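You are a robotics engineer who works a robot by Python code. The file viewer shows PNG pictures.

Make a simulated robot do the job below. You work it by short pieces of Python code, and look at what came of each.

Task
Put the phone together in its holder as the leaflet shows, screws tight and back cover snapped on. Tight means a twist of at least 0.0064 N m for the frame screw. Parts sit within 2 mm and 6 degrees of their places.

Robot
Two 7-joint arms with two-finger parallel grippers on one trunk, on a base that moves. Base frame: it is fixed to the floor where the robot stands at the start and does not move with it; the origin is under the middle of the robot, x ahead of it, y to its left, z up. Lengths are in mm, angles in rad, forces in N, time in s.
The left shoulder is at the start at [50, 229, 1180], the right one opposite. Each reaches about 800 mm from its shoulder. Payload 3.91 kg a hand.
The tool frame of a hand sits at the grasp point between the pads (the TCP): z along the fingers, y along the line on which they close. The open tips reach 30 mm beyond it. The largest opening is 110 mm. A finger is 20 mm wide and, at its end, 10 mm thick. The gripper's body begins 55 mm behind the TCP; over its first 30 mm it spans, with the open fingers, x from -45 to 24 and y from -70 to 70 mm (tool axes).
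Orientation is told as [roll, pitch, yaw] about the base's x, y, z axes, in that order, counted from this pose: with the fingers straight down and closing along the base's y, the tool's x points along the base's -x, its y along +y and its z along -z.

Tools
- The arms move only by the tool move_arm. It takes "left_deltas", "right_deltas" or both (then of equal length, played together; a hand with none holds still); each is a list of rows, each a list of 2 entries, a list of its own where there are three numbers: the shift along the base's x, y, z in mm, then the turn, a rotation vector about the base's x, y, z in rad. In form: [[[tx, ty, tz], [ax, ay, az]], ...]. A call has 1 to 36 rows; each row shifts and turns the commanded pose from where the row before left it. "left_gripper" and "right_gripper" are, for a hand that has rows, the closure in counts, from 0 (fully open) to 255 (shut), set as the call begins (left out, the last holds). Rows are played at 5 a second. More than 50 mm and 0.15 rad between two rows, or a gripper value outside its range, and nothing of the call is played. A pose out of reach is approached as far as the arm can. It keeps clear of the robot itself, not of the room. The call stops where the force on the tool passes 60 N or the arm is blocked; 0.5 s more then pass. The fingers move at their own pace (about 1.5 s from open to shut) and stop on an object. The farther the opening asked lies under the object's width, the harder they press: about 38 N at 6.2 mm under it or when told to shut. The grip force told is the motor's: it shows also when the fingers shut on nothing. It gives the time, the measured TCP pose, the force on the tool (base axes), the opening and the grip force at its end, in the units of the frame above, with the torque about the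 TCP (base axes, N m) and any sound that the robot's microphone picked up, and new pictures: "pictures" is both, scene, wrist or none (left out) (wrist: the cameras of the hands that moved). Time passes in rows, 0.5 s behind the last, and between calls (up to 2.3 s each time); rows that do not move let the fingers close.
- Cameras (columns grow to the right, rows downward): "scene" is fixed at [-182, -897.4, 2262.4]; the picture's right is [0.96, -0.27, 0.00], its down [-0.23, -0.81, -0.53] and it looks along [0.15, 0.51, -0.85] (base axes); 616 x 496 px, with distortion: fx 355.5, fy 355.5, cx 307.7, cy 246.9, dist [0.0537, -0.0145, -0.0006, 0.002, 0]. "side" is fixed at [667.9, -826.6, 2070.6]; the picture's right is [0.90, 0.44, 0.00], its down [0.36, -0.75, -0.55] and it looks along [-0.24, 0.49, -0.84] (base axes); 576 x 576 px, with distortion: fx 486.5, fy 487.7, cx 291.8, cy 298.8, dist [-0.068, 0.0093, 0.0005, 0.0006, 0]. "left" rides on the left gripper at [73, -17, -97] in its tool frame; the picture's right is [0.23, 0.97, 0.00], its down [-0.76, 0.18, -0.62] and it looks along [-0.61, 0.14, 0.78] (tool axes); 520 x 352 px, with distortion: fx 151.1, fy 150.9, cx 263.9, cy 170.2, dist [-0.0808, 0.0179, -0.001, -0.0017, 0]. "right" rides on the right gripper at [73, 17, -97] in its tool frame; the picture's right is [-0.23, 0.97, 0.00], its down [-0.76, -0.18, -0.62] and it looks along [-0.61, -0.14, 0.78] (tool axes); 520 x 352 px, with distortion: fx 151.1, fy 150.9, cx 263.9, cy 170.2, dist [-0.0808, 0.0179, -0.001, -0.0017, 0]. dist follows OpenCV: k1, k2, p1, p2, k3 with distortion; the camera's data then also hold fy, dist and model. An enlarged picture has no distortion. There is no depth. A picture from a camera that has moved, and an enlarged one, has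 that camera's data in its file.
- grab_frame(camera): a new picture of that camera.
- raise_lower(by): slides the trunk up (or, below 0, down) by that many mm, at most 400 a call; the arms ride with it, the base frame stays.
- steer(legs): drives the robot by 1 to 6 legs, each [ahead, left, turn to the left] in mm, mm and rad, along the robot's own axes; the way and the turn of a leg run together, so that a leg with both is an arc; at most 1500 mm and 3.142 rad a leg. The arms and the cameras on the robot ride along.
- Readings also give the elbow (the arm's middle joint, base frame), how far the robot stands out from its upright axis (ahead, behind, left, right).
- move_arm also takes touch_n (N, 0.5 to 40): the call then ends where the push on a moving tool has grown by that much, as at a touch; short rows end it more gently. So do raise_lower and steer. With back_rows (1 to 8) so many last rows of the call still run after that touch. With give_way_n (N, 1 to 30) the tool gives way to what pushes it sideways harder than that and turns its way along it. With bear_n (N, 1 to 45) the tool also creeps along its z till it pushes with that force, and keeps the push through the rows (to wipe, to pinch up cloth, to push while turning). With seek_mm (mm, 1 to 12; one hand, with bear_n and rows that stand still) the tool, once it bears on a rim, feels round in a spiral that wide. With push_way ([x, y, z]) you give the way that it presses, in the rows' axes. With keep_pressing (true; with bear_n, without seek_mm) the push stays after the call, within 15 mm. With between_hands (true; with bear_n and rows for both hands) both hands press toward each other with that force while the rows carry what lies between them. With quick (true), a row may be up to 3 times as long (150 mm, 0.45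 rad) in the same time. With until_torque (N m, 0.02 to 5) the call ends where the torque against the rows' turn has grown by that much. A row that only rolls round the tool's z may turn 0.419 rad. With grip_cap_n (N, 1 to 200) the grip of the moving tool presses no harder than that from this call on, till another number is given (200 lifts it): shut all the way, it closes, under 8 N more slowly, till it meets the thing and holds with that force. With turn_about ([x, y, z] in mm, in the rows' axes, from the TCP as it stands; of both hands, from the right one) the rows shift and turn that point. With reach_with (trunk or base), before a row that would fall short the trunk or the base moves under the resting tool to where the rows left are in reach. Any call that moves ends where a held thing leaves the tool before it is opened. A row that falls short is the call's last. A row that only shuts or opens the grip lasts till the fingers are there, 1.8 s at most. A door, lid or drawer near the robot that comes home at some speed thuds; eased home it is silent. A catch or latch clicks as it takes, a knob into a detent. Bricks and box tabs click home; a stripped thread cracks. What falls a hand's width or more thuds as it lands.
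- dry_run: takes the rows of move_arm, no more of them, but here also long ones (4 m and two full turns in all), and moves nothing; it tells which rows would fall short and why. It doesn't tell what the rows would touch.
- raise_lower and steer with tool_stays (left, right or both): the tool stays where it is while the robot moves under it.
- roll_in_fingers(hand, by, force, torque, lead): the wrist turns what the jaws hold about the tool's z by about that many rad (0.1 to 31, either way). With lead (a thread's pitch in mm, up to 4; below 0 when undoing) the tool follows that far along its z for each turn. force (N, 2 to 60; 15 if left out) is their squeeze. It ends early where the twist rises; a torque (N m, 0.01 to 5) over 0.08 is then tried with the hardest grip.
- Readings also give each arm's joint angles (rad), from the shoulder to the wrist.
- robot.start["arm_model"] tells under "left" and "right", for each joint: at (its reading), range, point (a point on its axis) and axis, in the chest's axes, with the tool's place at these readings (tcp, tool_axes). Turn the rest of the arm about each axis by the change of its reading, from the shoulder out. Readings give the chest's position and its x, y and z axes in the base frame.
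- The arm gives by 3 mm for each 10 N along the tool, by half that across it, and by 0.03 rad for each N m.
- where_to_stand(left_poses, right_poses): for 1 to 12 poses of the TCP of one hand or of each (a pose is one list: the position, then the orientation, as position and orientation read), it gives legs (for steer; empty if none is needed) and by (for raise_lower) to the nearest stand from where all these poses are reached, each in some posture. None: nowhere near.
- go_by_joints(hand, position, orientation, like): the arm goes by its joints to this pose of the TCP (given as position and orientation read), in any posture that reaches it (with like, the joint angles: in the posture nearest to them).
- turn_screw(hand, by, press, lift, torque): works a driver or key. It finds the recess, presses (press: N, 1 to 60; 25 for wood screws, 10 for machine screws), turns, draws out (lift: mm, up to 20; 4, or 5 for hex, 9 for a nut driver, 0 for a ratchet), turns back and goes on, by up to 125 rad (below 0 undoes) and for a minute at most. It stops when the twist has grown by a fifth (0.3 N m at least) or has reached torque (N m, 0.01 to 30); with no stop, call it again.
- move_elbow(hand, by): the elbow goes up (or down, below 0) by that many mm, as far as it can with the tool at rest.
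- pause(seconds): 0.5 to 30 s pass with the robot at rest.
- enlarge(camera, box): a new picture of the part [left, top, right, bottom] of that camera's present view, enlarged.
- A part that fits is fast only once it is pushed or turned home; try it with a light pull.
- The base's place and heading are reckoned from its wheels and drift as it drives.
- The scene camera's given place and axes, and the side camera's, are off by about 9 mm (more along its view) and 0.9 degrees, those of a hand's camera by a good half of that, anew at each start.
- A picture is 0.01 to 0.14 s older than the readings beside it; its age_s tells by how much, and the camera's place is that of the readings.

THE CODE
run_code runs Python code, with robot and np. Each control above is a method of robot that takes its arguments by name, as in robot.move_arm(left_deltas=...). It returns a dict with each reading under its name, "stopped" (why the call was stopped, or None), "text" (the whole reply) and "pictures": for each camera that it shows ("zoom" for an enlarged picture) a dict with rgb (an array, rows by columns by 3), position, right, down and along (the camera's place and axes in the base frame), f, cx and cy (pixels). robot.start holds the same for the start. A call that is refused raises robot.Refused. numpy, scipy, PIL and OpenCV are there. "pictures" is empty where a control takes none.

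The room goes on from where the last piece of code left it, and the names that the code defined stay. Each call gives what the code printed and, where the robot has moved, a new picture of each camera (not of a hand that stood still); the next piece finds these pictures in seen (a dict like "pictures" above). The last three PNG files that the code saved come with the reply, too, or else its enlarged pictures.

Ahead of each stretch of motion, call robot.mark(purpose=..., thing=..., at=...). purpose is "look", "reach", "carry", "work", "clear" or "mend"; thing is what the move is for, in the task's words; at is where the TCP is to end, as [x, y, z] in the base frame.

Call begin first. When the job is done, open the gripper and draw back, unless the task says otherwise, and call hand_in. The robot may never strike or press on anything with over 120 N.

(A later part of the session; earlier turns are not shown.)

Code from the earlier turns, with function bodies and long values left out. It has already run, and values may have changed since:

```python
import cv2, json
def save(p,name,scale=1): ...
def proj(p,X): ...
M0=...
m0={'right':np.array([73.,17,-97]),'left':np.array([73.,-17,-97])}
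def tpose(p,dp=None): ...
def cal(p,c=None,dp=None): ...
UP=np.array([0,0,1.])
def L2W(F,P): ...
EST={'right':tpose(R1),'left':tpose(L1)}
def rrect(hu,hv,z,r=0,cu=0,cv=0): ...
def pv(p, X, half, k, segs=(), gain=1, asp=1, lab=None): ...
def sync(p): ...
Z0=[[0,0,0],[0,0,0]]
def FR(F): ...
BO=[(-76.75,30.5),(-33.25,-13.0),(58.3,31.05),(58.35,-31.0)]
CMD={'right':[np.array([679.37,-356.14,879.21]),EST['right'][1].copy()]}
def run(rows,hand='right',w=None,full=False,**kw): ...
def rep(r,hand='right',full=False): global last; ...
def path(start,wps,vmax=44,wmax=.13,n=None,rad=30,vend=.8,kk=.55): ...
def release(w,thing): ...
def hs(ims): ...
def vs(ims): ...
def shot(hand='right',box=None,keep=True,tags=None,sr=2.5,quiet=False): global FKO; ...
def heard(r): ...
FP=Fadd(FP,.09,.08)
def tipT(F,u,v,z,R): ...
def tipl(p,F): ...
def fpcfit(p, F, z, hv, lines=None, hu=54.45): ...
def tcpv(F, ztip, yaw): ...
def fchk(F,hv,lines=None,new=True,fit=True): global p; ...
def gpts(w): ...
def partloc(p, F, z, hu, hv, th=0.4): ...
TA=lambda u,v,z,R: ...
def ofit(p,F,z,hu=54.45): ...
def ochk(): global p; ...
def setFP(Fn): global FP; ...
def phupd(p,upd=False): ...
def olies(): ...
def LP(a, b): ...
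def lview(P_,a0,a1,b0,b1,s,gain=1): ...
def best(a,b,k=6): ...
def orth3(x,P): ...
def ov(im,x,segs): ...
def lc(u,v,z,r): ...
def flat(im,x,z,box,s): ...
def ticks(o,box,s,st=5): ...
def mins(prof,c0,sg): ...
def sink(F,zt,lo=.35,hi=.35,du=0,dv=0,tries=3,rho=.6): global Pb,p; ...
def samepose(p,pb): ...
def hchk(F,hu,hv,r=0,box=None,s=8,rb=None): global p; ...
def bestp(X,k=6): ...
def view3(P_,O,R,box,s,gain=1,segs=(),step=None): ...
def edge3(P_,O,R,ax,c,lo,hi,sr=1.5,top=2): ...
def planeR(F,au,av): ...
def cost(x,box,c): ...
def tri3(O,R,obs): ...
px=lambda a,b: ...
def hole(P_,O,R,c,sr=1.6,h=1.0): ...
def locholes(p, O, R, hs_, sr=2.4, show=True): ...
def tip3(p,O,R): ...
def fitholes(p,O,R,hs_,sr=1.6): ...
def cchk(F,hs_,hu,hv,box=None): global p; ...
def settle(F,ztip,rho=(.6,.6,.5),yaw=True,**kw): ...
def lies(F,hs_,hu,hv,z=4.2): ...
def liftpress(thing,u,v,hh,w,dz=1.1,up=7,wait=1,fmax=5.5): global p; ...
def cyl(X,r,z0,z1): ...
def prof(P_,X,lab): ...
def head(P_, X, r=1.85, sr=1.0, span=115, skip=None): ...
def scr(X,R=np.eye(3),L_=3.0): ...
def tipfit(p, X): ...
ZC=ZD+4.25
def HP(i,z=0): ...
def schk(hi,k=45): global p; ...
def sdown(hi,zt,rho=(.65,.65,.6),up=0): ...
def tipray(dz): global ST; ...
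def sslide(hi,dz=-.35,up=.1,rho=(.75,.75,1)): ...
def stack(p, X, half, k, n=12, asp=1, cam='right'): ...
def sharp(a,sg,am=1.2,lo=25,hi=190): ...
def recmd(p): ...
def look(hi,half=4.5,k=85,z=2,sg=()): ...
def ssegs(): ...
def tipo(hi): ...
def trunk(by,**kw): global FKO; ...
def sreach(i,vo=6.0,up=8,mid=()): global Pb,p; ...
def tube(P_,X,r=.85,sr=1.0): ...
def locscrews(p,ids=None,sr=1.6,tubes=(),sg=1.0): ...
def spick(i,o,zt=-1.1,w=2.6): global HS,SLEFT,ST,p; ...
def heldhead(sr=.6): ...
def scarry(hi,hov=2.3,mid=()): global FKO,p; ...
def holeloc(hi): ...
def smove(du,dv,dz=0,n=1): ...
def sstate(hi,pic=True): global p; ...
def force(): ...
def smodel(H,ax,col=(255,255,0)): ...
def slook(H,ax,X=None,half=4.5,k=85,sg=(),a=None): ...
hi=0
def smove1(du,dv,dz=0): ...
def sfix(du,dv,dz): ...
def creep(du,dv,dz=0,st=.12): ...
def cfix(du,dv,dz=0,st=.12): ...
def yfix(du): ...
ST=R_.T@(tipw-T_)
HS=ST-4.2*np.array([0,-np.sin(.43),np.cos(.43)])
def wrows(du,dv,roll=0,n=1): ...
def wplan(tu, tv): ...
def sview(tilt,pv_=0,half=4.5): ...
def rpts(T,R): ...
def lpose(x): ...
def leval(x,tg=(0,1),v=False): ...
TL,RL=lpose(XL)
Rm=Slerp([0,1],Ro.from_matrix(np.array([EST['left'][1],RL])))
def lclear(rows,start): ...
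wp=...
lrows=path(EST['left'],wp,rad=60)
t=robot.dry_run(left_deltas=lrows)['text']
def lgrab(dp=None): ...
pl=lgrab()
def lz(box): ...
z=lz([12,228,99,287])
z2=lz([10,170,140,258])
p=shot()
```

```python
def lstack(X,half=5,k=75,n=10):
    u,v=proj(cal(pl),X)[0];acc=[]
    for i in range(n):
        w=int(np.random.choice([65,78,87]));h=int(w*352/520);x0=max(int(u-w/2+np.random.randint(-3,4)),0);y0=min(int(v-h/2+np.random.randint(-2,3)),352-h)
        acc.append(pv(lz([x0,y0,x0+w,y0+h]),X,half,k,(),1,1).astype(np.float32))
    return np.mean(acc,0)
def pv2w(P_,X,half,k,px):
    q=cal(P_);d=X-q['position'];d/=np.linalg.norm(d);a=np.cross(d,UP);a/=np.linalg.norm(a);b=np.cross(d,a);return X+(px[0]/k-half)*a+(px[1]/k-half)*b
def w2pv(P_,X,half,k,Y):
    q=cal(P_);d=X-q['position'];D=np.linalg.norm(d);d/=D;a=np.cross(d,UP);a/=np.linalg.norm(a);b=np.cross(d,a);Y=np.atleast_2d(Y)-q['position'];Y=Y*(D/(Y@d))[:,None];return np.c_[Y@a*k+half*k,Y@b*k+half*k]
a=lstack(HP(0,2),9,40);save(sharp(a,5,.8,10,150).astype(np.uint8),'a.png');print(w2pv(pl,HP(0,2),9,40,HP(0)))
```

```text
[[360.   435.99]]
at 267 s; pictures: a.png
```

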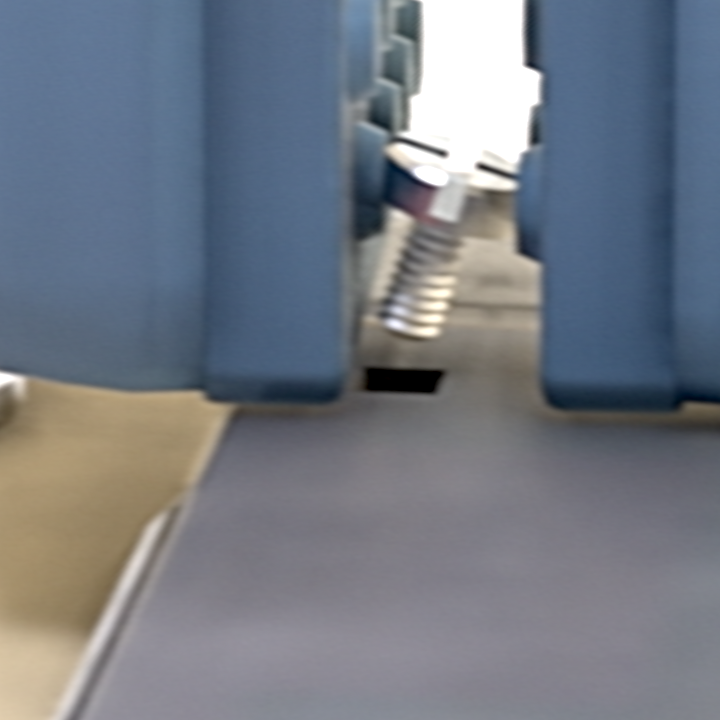

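```python
def lshift(X,half,k,px_pred_X,px):
    # move the left camera so that world point px_pred_X is seen at pixel px of the crop round X
    Y=pv2w(pl,X,half,k,px);C=cal(pl)['position'];d=(Y-C)/np.linalg.norm(Y-C);e=px_pred_X-C;pl['dp'][:3]+=e-d*(e@d)
lshift(HP(0,2),9,40,HP(0),(402,380))
def lhole(hi,sr=.6):
    X=HP(hi);a=lstack(X,3,60,6).mean(2);c=w2pv(pl,X,3,60,L2W(FP,rrect(1,1,ZC,0,*BO[hi])));m=np.zeros(a.shape,np.uint8);cv2.fillPoly(m,[np.round(c).astype(np.int32)],1)
    ring=cv2.dilate(m,np.ones((21,21),np.uint8))-m;K=(ring/ring.sum()-m/m.sum()).astype(np.float32)[130:230,90:270];s=cv2.matchTemplate(np.minimum(a,np.median(a[200:240,120:240])).astype(np.float32),K,cv2.TM_CCORR)
    r=int(sr*60);w=s[130-r:131+r,90-r:91+r];j,i=np.unravel_index(w.argmax(),w.shape);lshift(X,3,60,X,(180+i-r,180+j-r));print('left anchor shift',(i-r)/60,(j-r)/60,round(float(w.max()),1))
lhole(0)
def over(P_,a,X,half,k,sg,lo=15,hi_=200):
    im=sharp(a,k*.14,.9,lo,hi_).astype(np.uint8);o_=pv(P_,X,half,k,sg);b=pv(P_,X,half,k);m=np.abs(o_.astype(int)-b).sum(2)>25;im2=im.copy();im2[m]=o_[m];return hs([im,im2])
V2={}
def both(new=True,z=2.2,half=4,k=80,X=None,model=True):
    X=HP(hi,z) if X is None else X
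    if new: V2.update(r=stack(p,X,half,k,8),l=lstack(X,half,k,8),X=X,half=half,k=k)
    T_,R_=tpose(p);sg=(smodel(T_+R_@HS,R_@(ST-HS)) if model else [])+[(L2W(FP,rrect(1,1,ZC,0,*BO[hi])),(0,255,255))]
    save(vs([over(p,V2['r'],V2['X'],V2['half'],V2['k'],sg),over(pl,V2['l'],V2['X'],V2['half'],V2['k'],sg,10,170)]),'a.png')
def tri2(pr,plft):
    A=np.zeros((3,3));b=np.zeros(3);Ls=[]
    for P_,px in((p,pr),(pl,plft)):
        C=cal(P_)['position'];d=pv2w(P_,V2['X'],V2['half'],V2['k'],px)-C;d/=np.linalg.norm(d);M=np.eye(3)-np.outer(d,d);A+=M;b+=M@C;Ls.append((M,C))
    X=np.linalg.solve(A,b);print('vs hole',FR(FP).T@(X-HP(hi)),'miss',np.linalg.norm(Ls[0][0]@(X-Ls[0][1])).round(2));return X
def totool(X): T_,R_=tpose(p);return R_.T@(X-T_)
HS=np.array([5.3,-.2,25.5]);ST=HS+4.2*np.array([.1,.3,.95]);both(z=2.8)
```

```text
left anchor shift -0.016666666666666666 0.0 28.1
at 267 s; pictures: a.png
```

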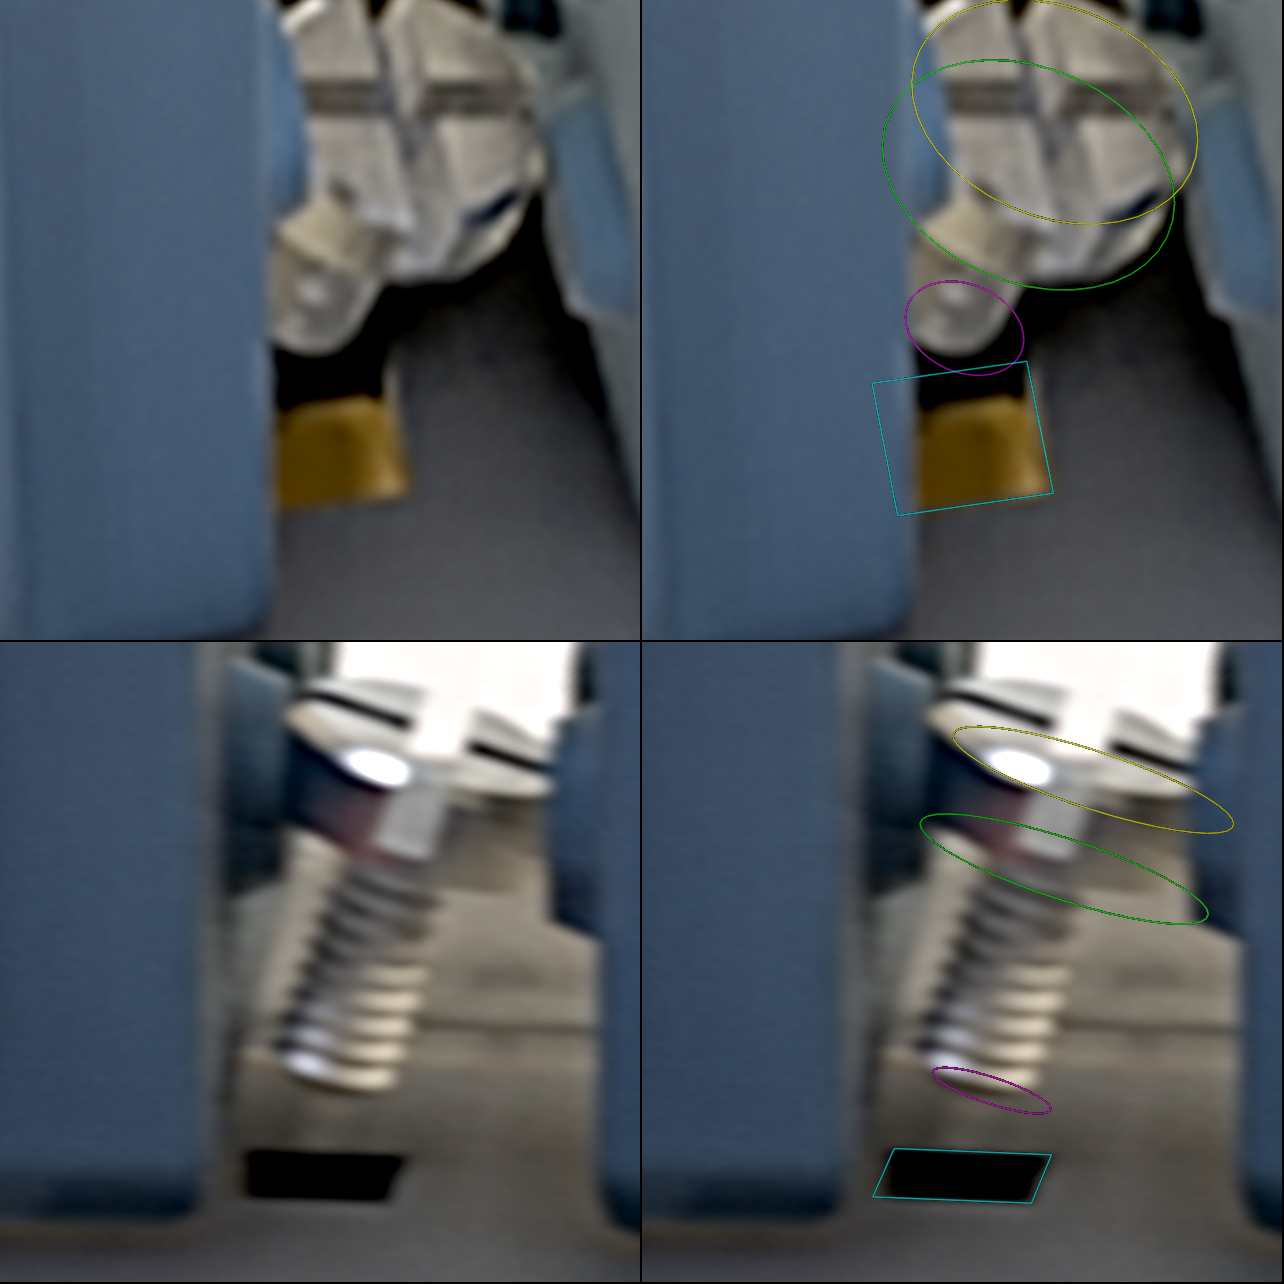

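```python
tp=tri2((315,315),(338,434));hd=tri2((398,103),(428,100));print(np.linalg.norm(tp-hd))
ST=totool(tp);a_=totool(hd)-ST;HS=ST+4.2*a_/np.linalg.norm(a_);print(HS,ST,FR(FP).T@(hd-tp));both(False)
```

```text
vs hole [0.11 1.23 0.93] miss 0.04
vs hole [1.2  1.41 5.31] miss 0.02
4.510072302430437
[ 5.51  0.13 25.25] [ 5.62  1.17 29.32] [1.09 0.18 4.37]
at 267 s; pictures: a.png
```

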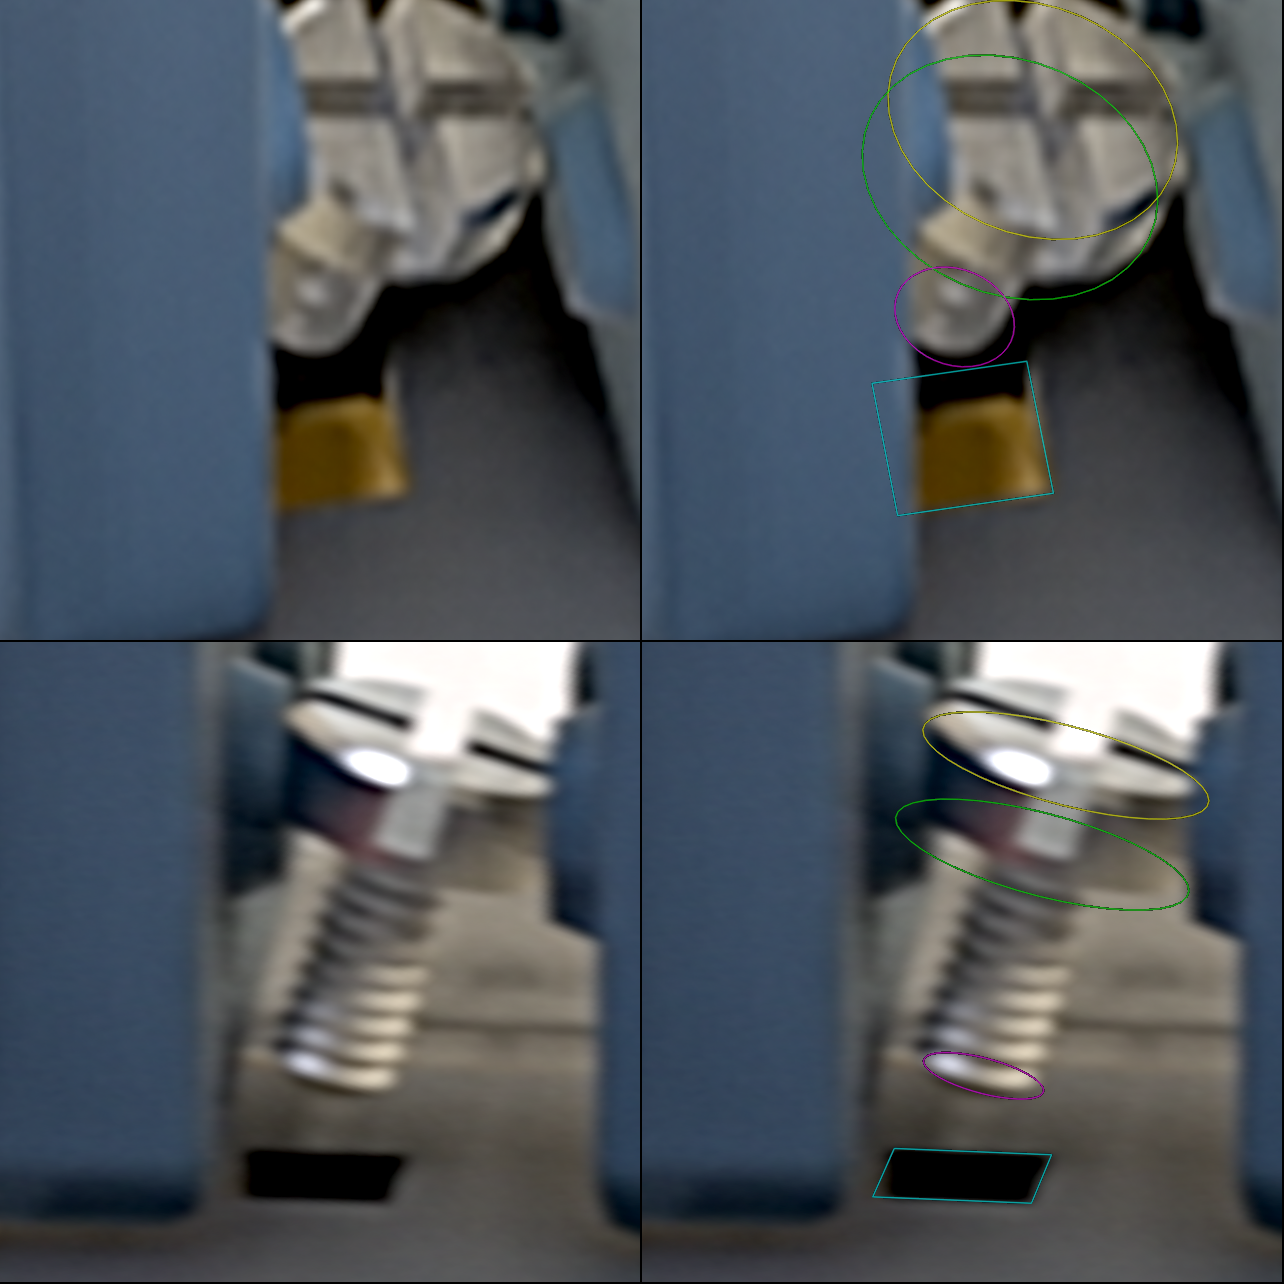

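```python
def upd(r=None):
    global p,pl
    p=shot();C0=cal(pl)['position'];R0=cal(pl);pl2=lgrab()
    # the left hand only rides with the trunk: keep its old pose, raised by the trunk's travel
    dz=CMD['right'][0][2]*0+TRK[0]-pl.get('trk',TRK[0]);pl=dict(pl,rgb=pl2['rgb'],dp=pl['dp']+[0,0,dz,0,0,0],trk=TRK[0])
TRK=[0.];pl['trk']=0.
def tk(by): TRK[0]+=by;return trunk(by)
def state(z=2.4,anchor=True):
    upd()
    if anchor: lhole(hi)
    o=tipo(hi);both(z=z);return o
robot.mark(purpose='mend',thing='screw',at=(tpose(p)[0]+[-1.1,0,0]).tolist())
tk(.6);sync(p);run(wrows(-.1,-1.15,0,2)+[Z0]*2);o=state()
```

```text
t 267.2 pos [592.7, -154.1, 892.3] F [0.4, -0.3, 0.7] M [-0.03, 0.01, 0.0] w 3.6 g 4.4
t 268.2 pos [591.0, -153.1, 894.1] F [0.17, 0.04, 0.14] M [-0.02, -0.01, -0.01] w 3.6 g 4.5
R211 n 37 med 0.24 TCP [ 592.26 -153.52  893.55] -fk [-0.04 -0.51 -1.34] vs aim [-0.46 -0.54  1.06] e [ 1.5   0.91 -0.13]
left anchor shift -0.05 0.5333333333333333 0.7
tip vs hole [ 0.54 -0.27  1.99]
at 268 s; pictures: scene, side, a.png
```

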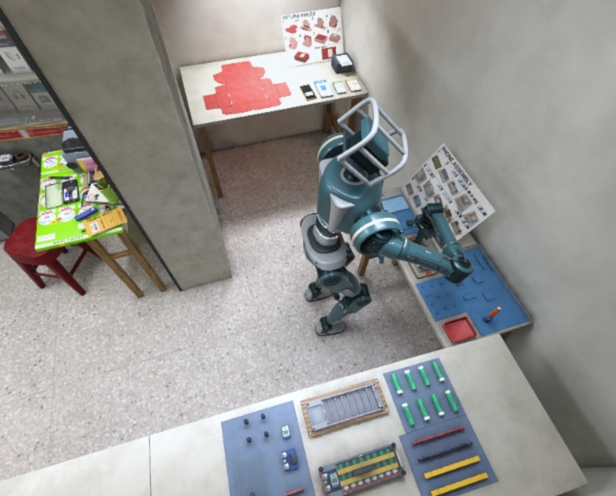

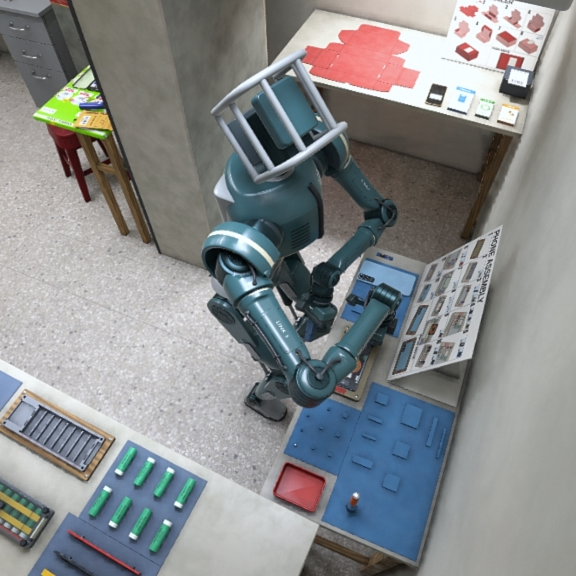

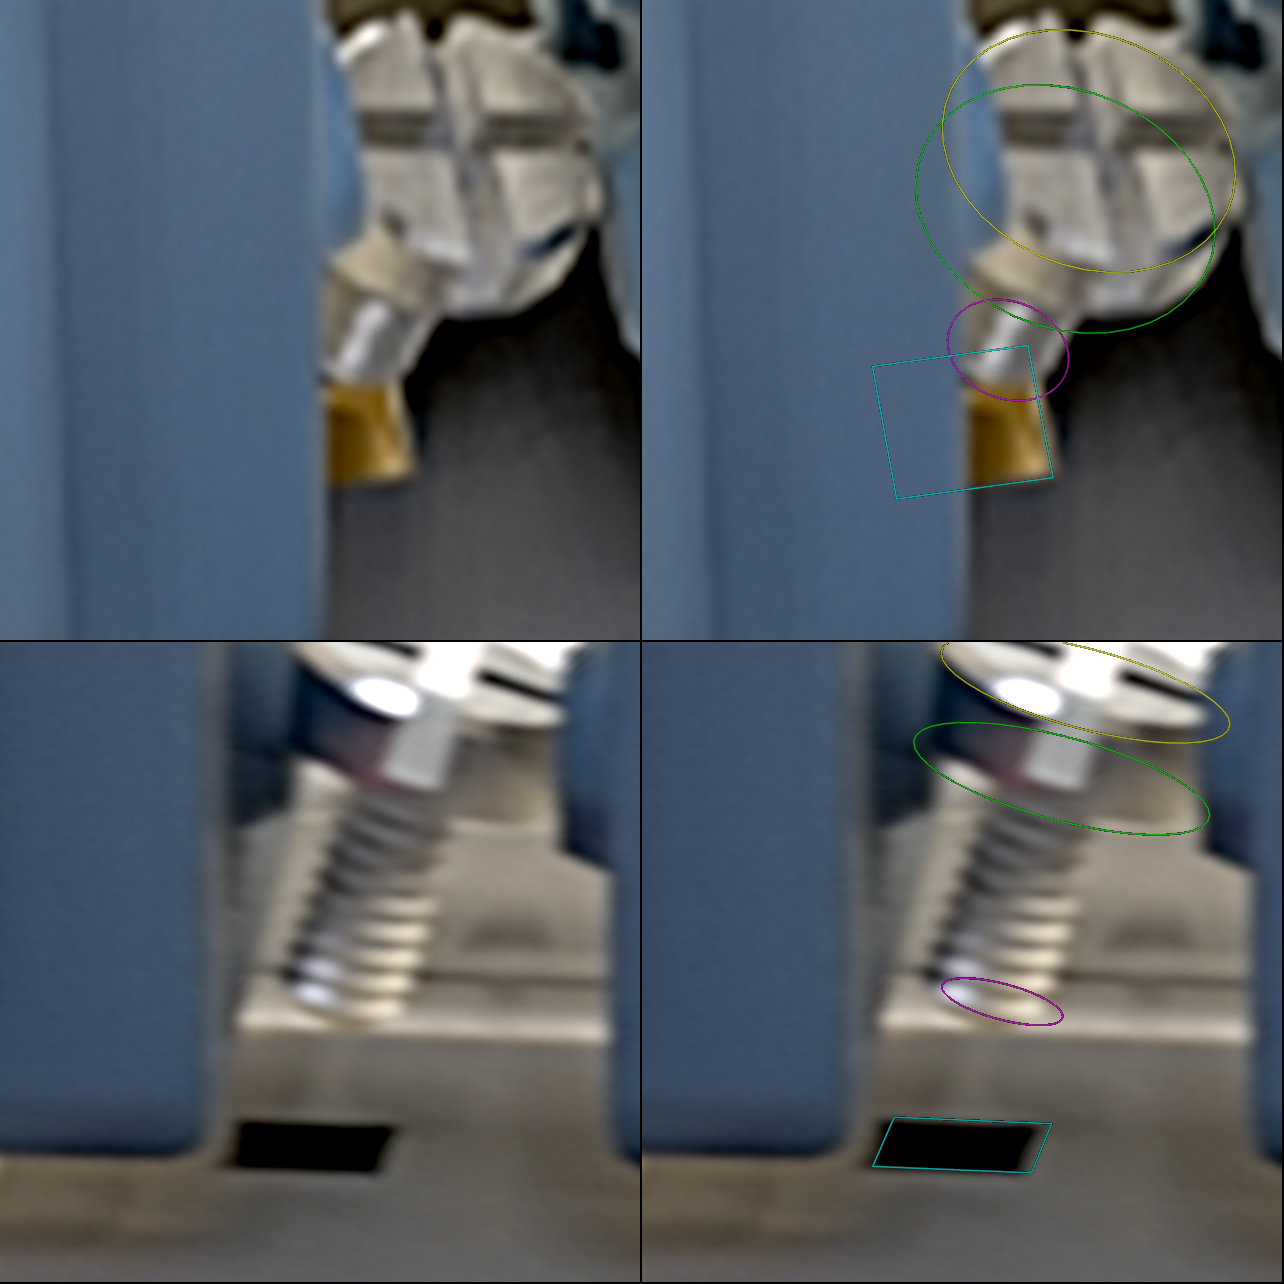

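```python
th,dv=wplan(-.05,.08);print(th,dv);sync(p);run(wrows(0,dv,th,2)+[Z0]);o=state()
```

```text
-0.10421065403785139 0.2347069077684178
t 268.9 pos [590.7, -153.2, 893.6] F [-0.2, -0.4, -0.4] M [-0.03, -0.02, 0.0] w 3.6 g 4.6
R212 n 37 med 0.26 TCP [ 592.03 -153.61  892.99] -fk [ 0.2   0.02 -0.13] vs aim [-0.43 -0.1  -0.55] e [ 1.07  0.81 -0.68]
left anchor shift -0.06666666666666667 -0.03333333333333333 32.6
tip vs hole [ 0.   -0.43  1.45]
at 269 s; pictures: scene, right, side, a.png
```

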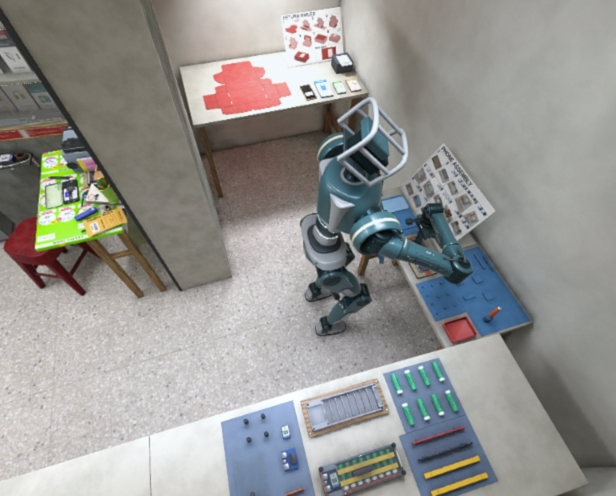

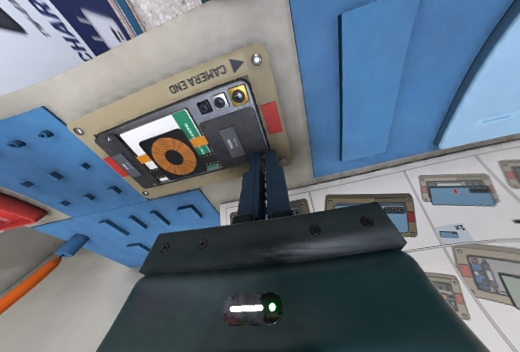

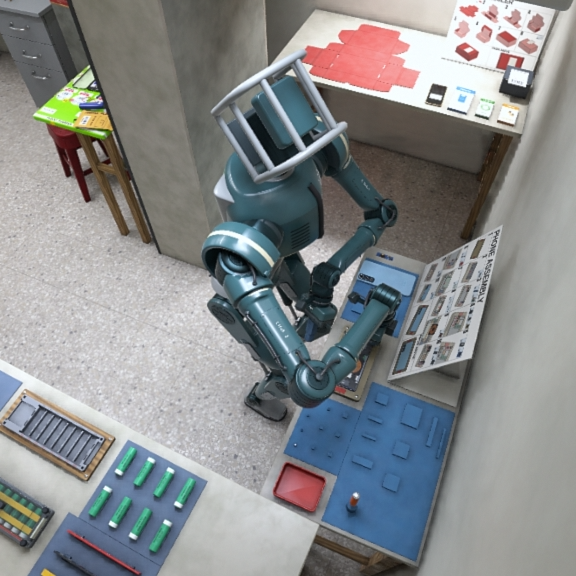

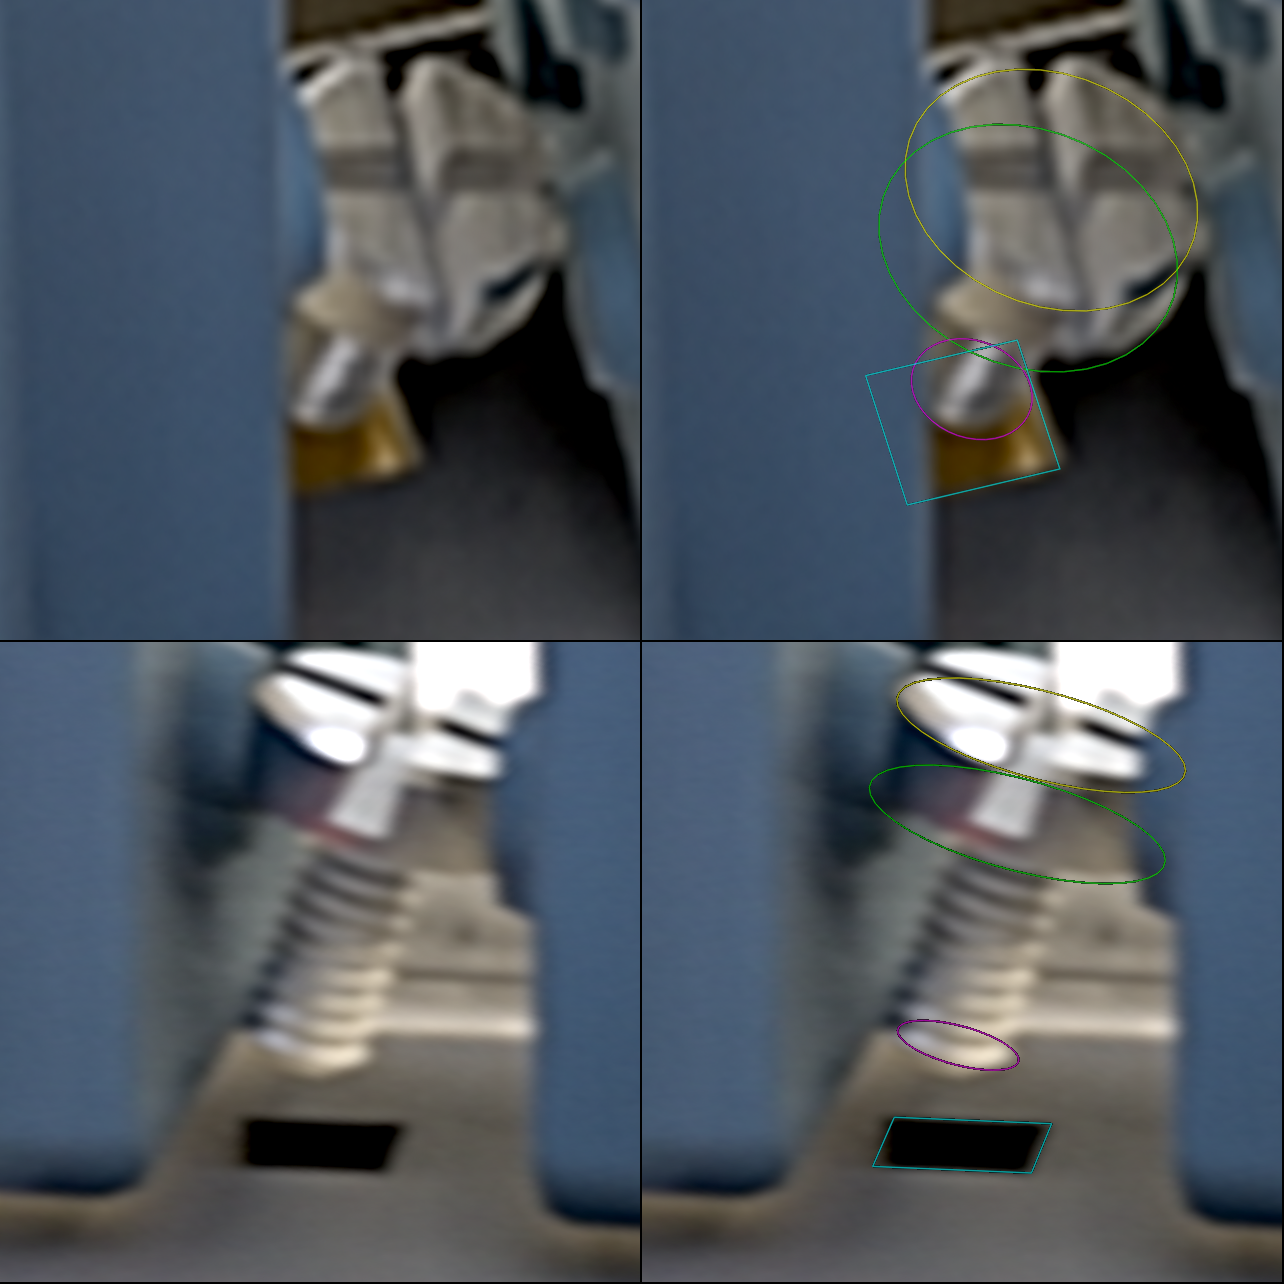

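```python
sync(p);run(wrows(0,.45,0,1)+[Z0]);o=state()
```

```text
t 269.4 pos [592.0, -152.9, 891.3] F [-0.3, -0.7, 1.5] M [-0.02, -0.02, -0.01] w 3.6 g 4.2
R213 n 36 med 0.23 TCP [ 592.31 -152.97  892.51] -fk [-0.31  0.37 -0.13] vs aim [-0.12  0.62 -0.48] e [ 0.95  1.43 -1.16]
left anchor shift -0.016666666666666666 0.1 32.8
tip vs hole [-0.61 -0.11  0.97]
at 269 s; pictures: scene, side, a.png
```

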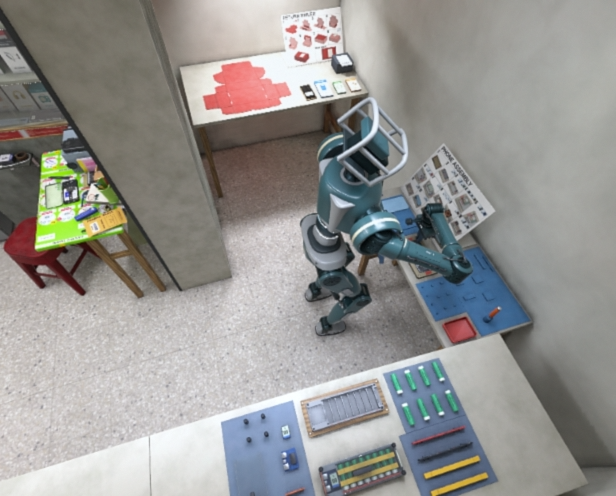

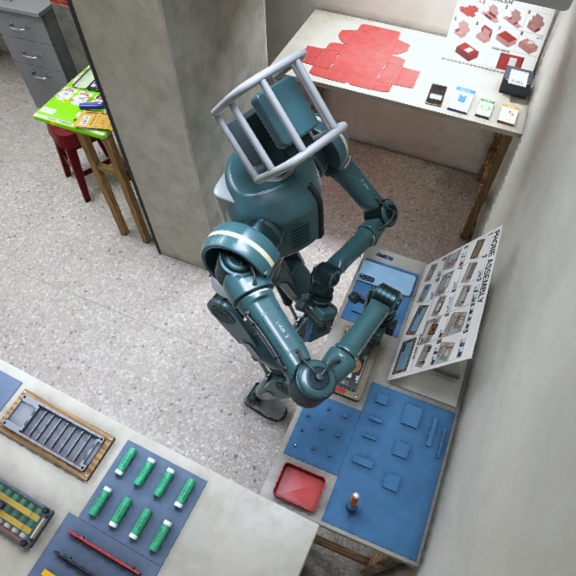

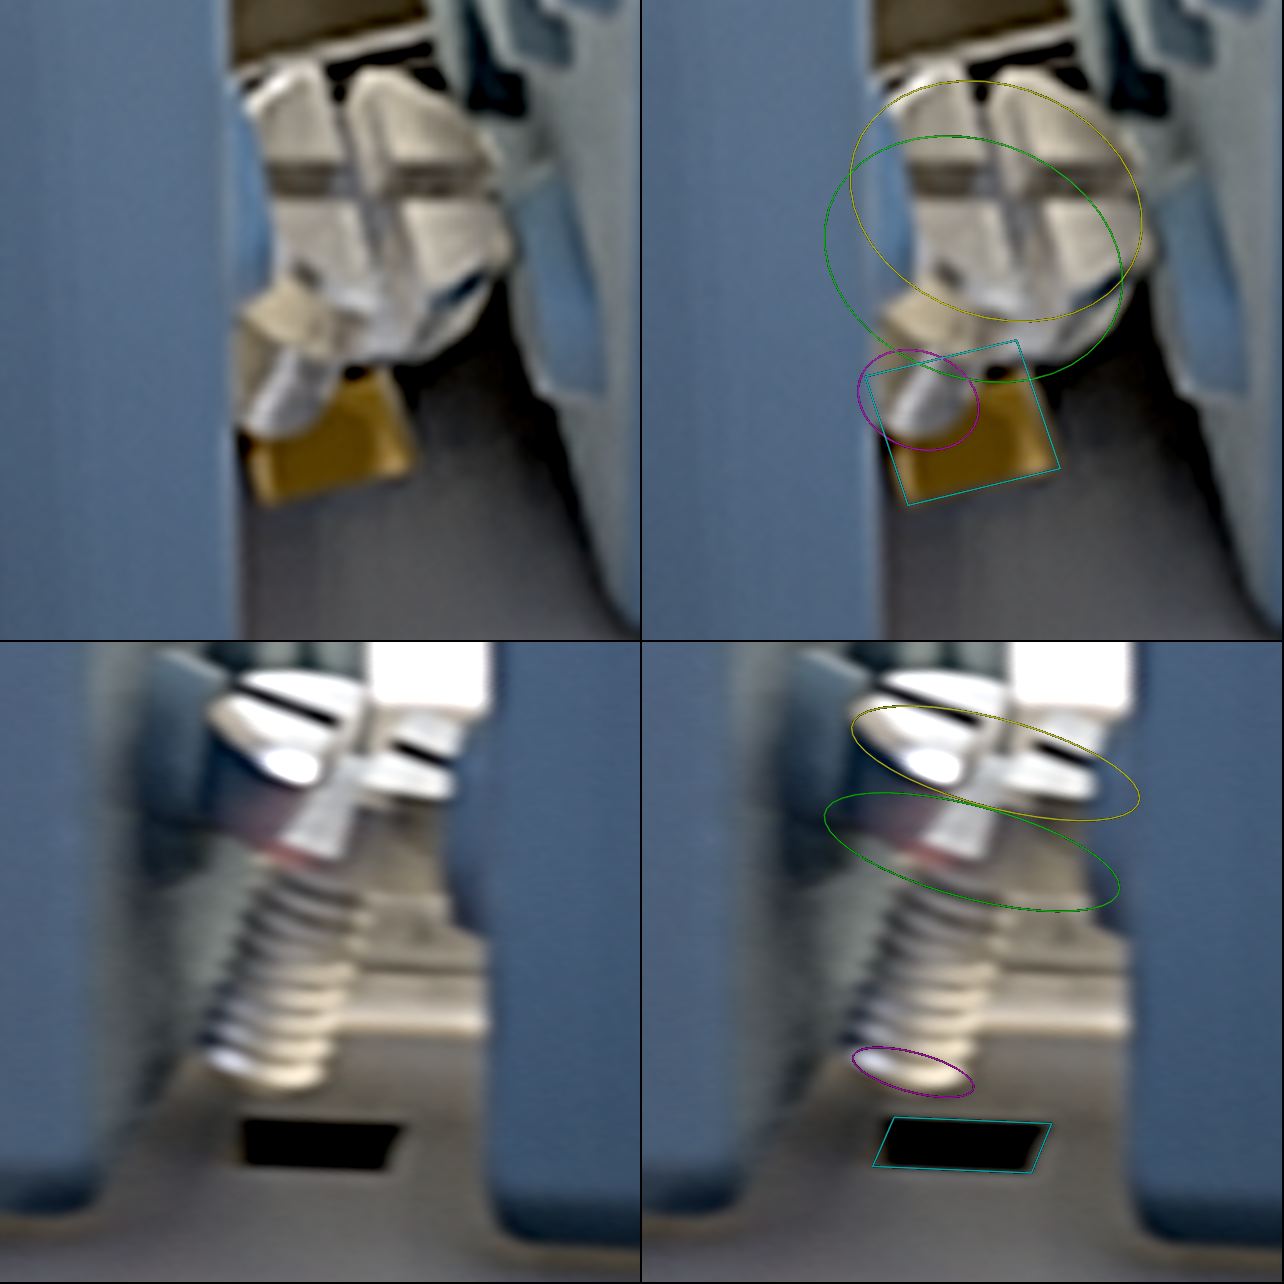

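```python
th,dv=wplan(-.05,.03);print(th,dv);sync(p);run(wrows(0,dv,th,2)+[Z0]);o=state()
```

```text
0.09869258641378596 0.24677946627606293
t 270.2 pos [592.1, -152.7, 891.4] F [-0.4, -0.4, 0.6] M [0.0, 0.01, 0.01] w 3.6 g 4.1
R214 n 38 med 0.26 TCP [ 592.41 -152.81  892.57] -fk [-0.07 -0.33 -0.33] vs aim [-0.11  0.15  0.05] e [ 0.84  1.58 -1.11]
left anchor shift 0.03333333333333333 -0.11666666666666667 30.7
tip vs hole [-0.21 -0.1   1.02]
at 270 s; pictures: scene, right, side, a.png
```

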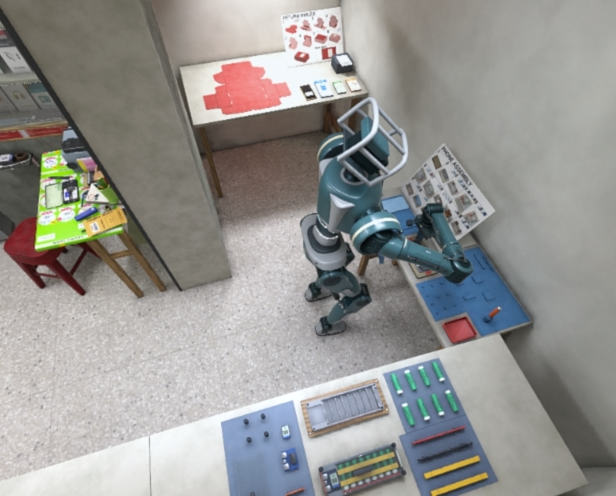

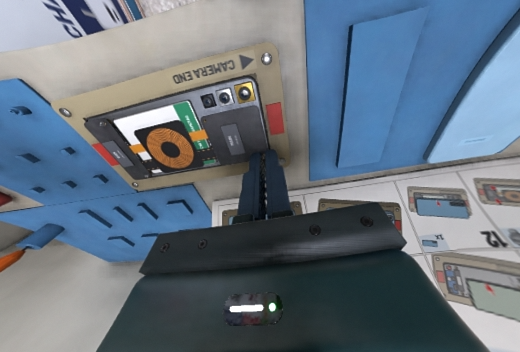

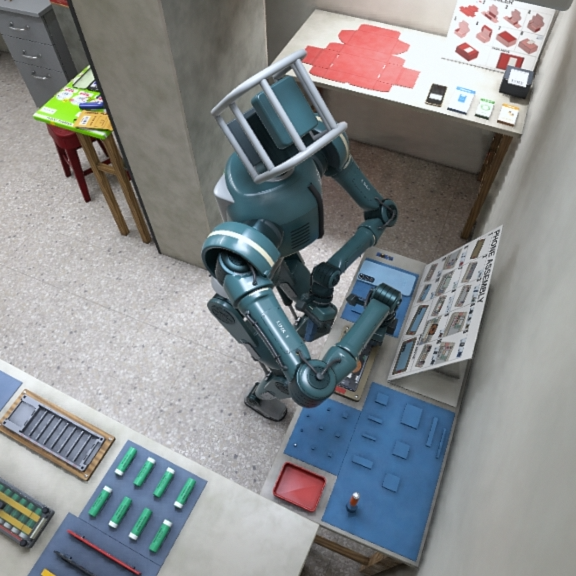

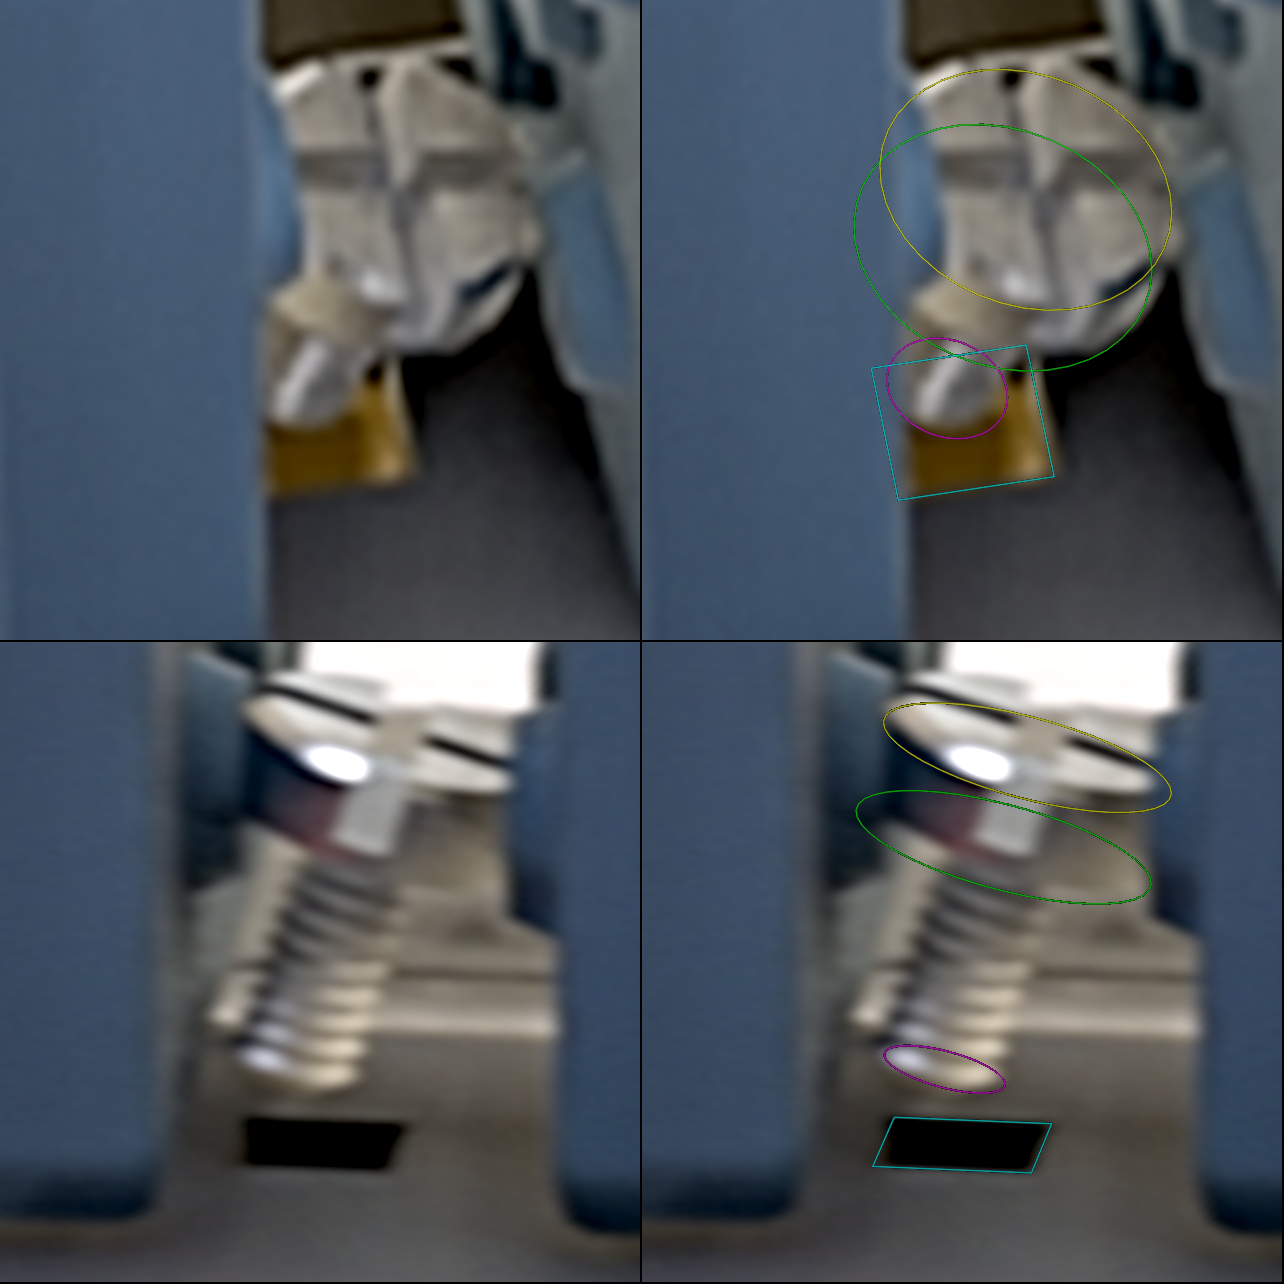

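```python
sync(p);run(wrows(0,.12,.04,1)+[Z0]);o=state()
```

```text
t 270.6 pos [592.1, -152.5, 891.3] F [0.3, 0.2, 2.7] M [-0.01, 0.0, 0.05] w 3.6 g 4.0
R215 n 35 med 0.24 TCP [ 592.46 -152.58  892.49] -fk [0.44 0.36 0.59] vs aim [-0.06  0.23 -0.08] e [ 0.79  1.81 -1.19]
left anchor shift 0.03333333333333333 0.11666666666666667 32.9
tip vs hole [-0.26 -0.06  0.94]
at 271 s; pictures: scene, side, a.png
```

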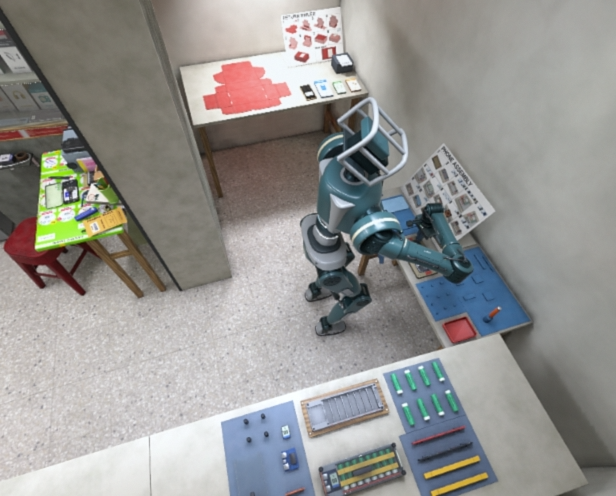

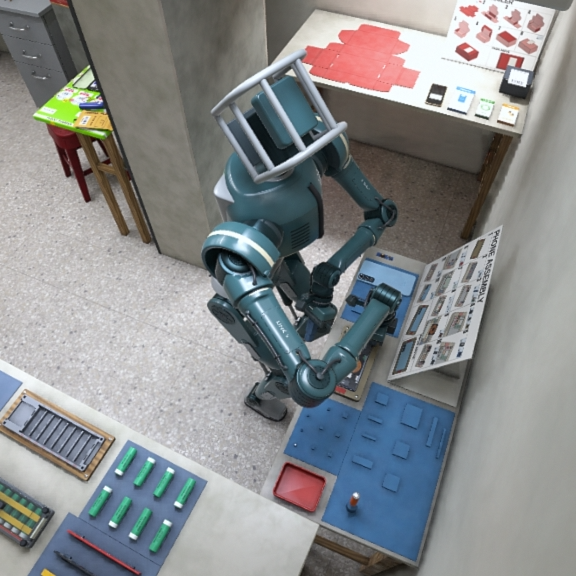

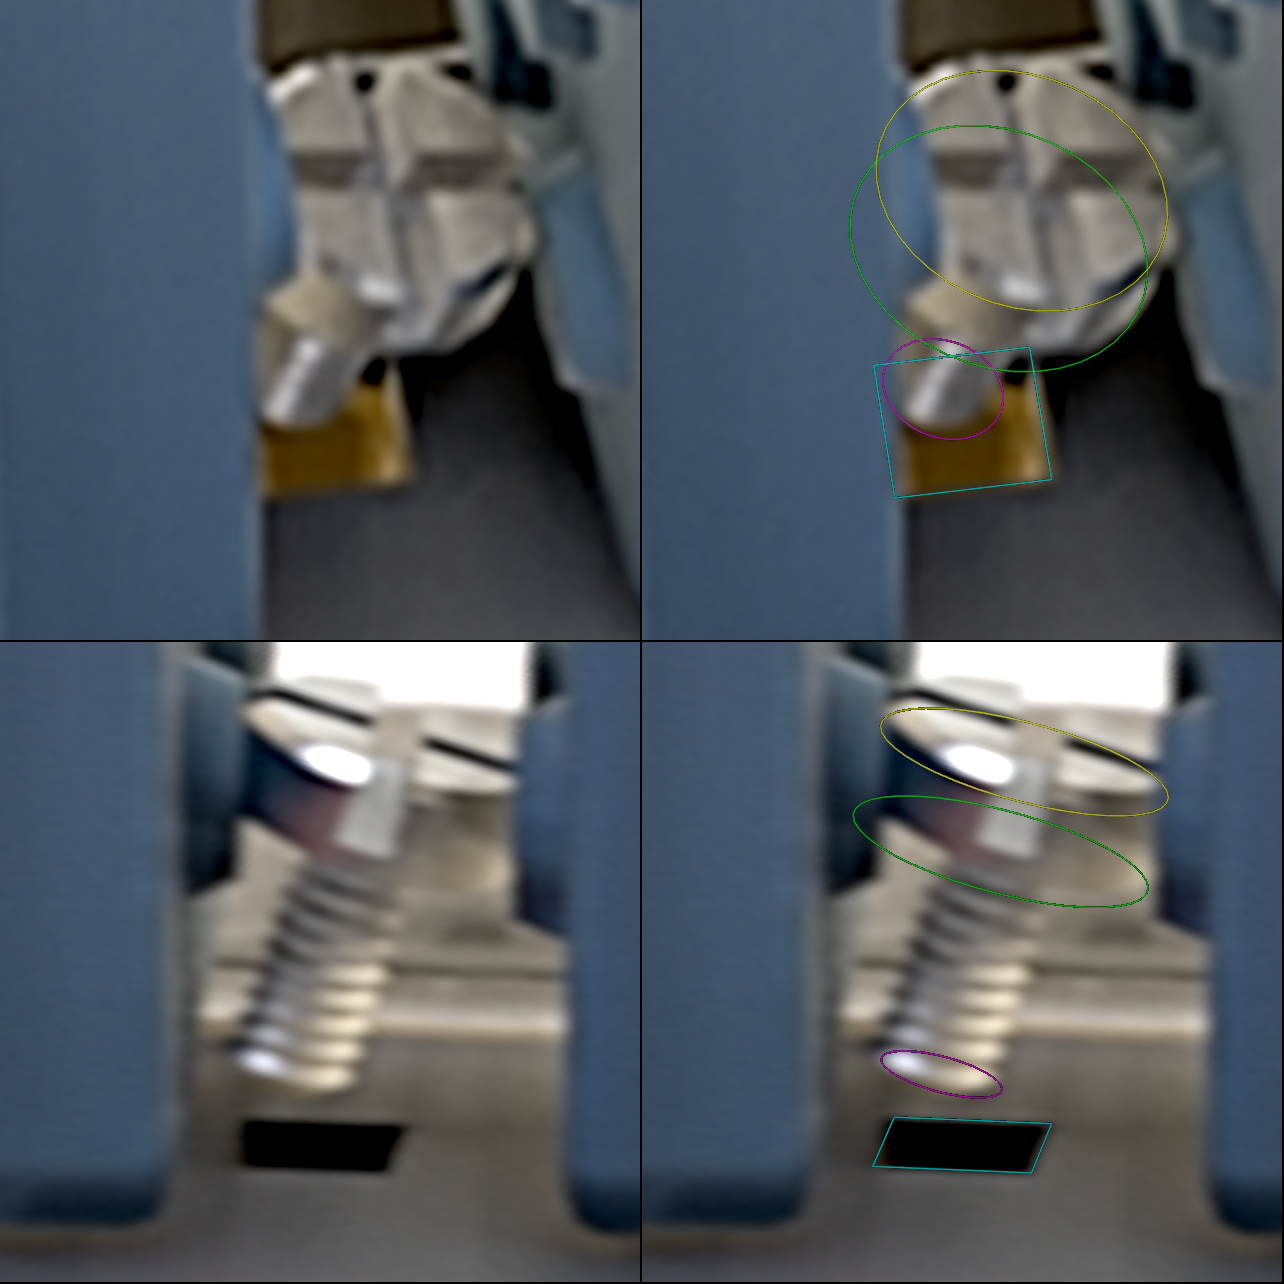

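```python
sync(p);r=release(6.8,'screw');print(heard(r));upd();both(z=2,model=False)
```

```text
t 271.2 pos [592.1, -152.9, 891.3] F [0.55, 0.82, 2.3] M [0.03, 0.0, 0.02] w 6.9 g 0.2
[]
R216 n 35 med 0.24 TCP [ 592.41 -153.    892.49] -fk [0.3  0.29 0.24] vs aim [-0.05 -0.42  0.01] e [ 0.73  1.39 -1.18]
at 271 s; pictures: scene, right, side, a.png
```

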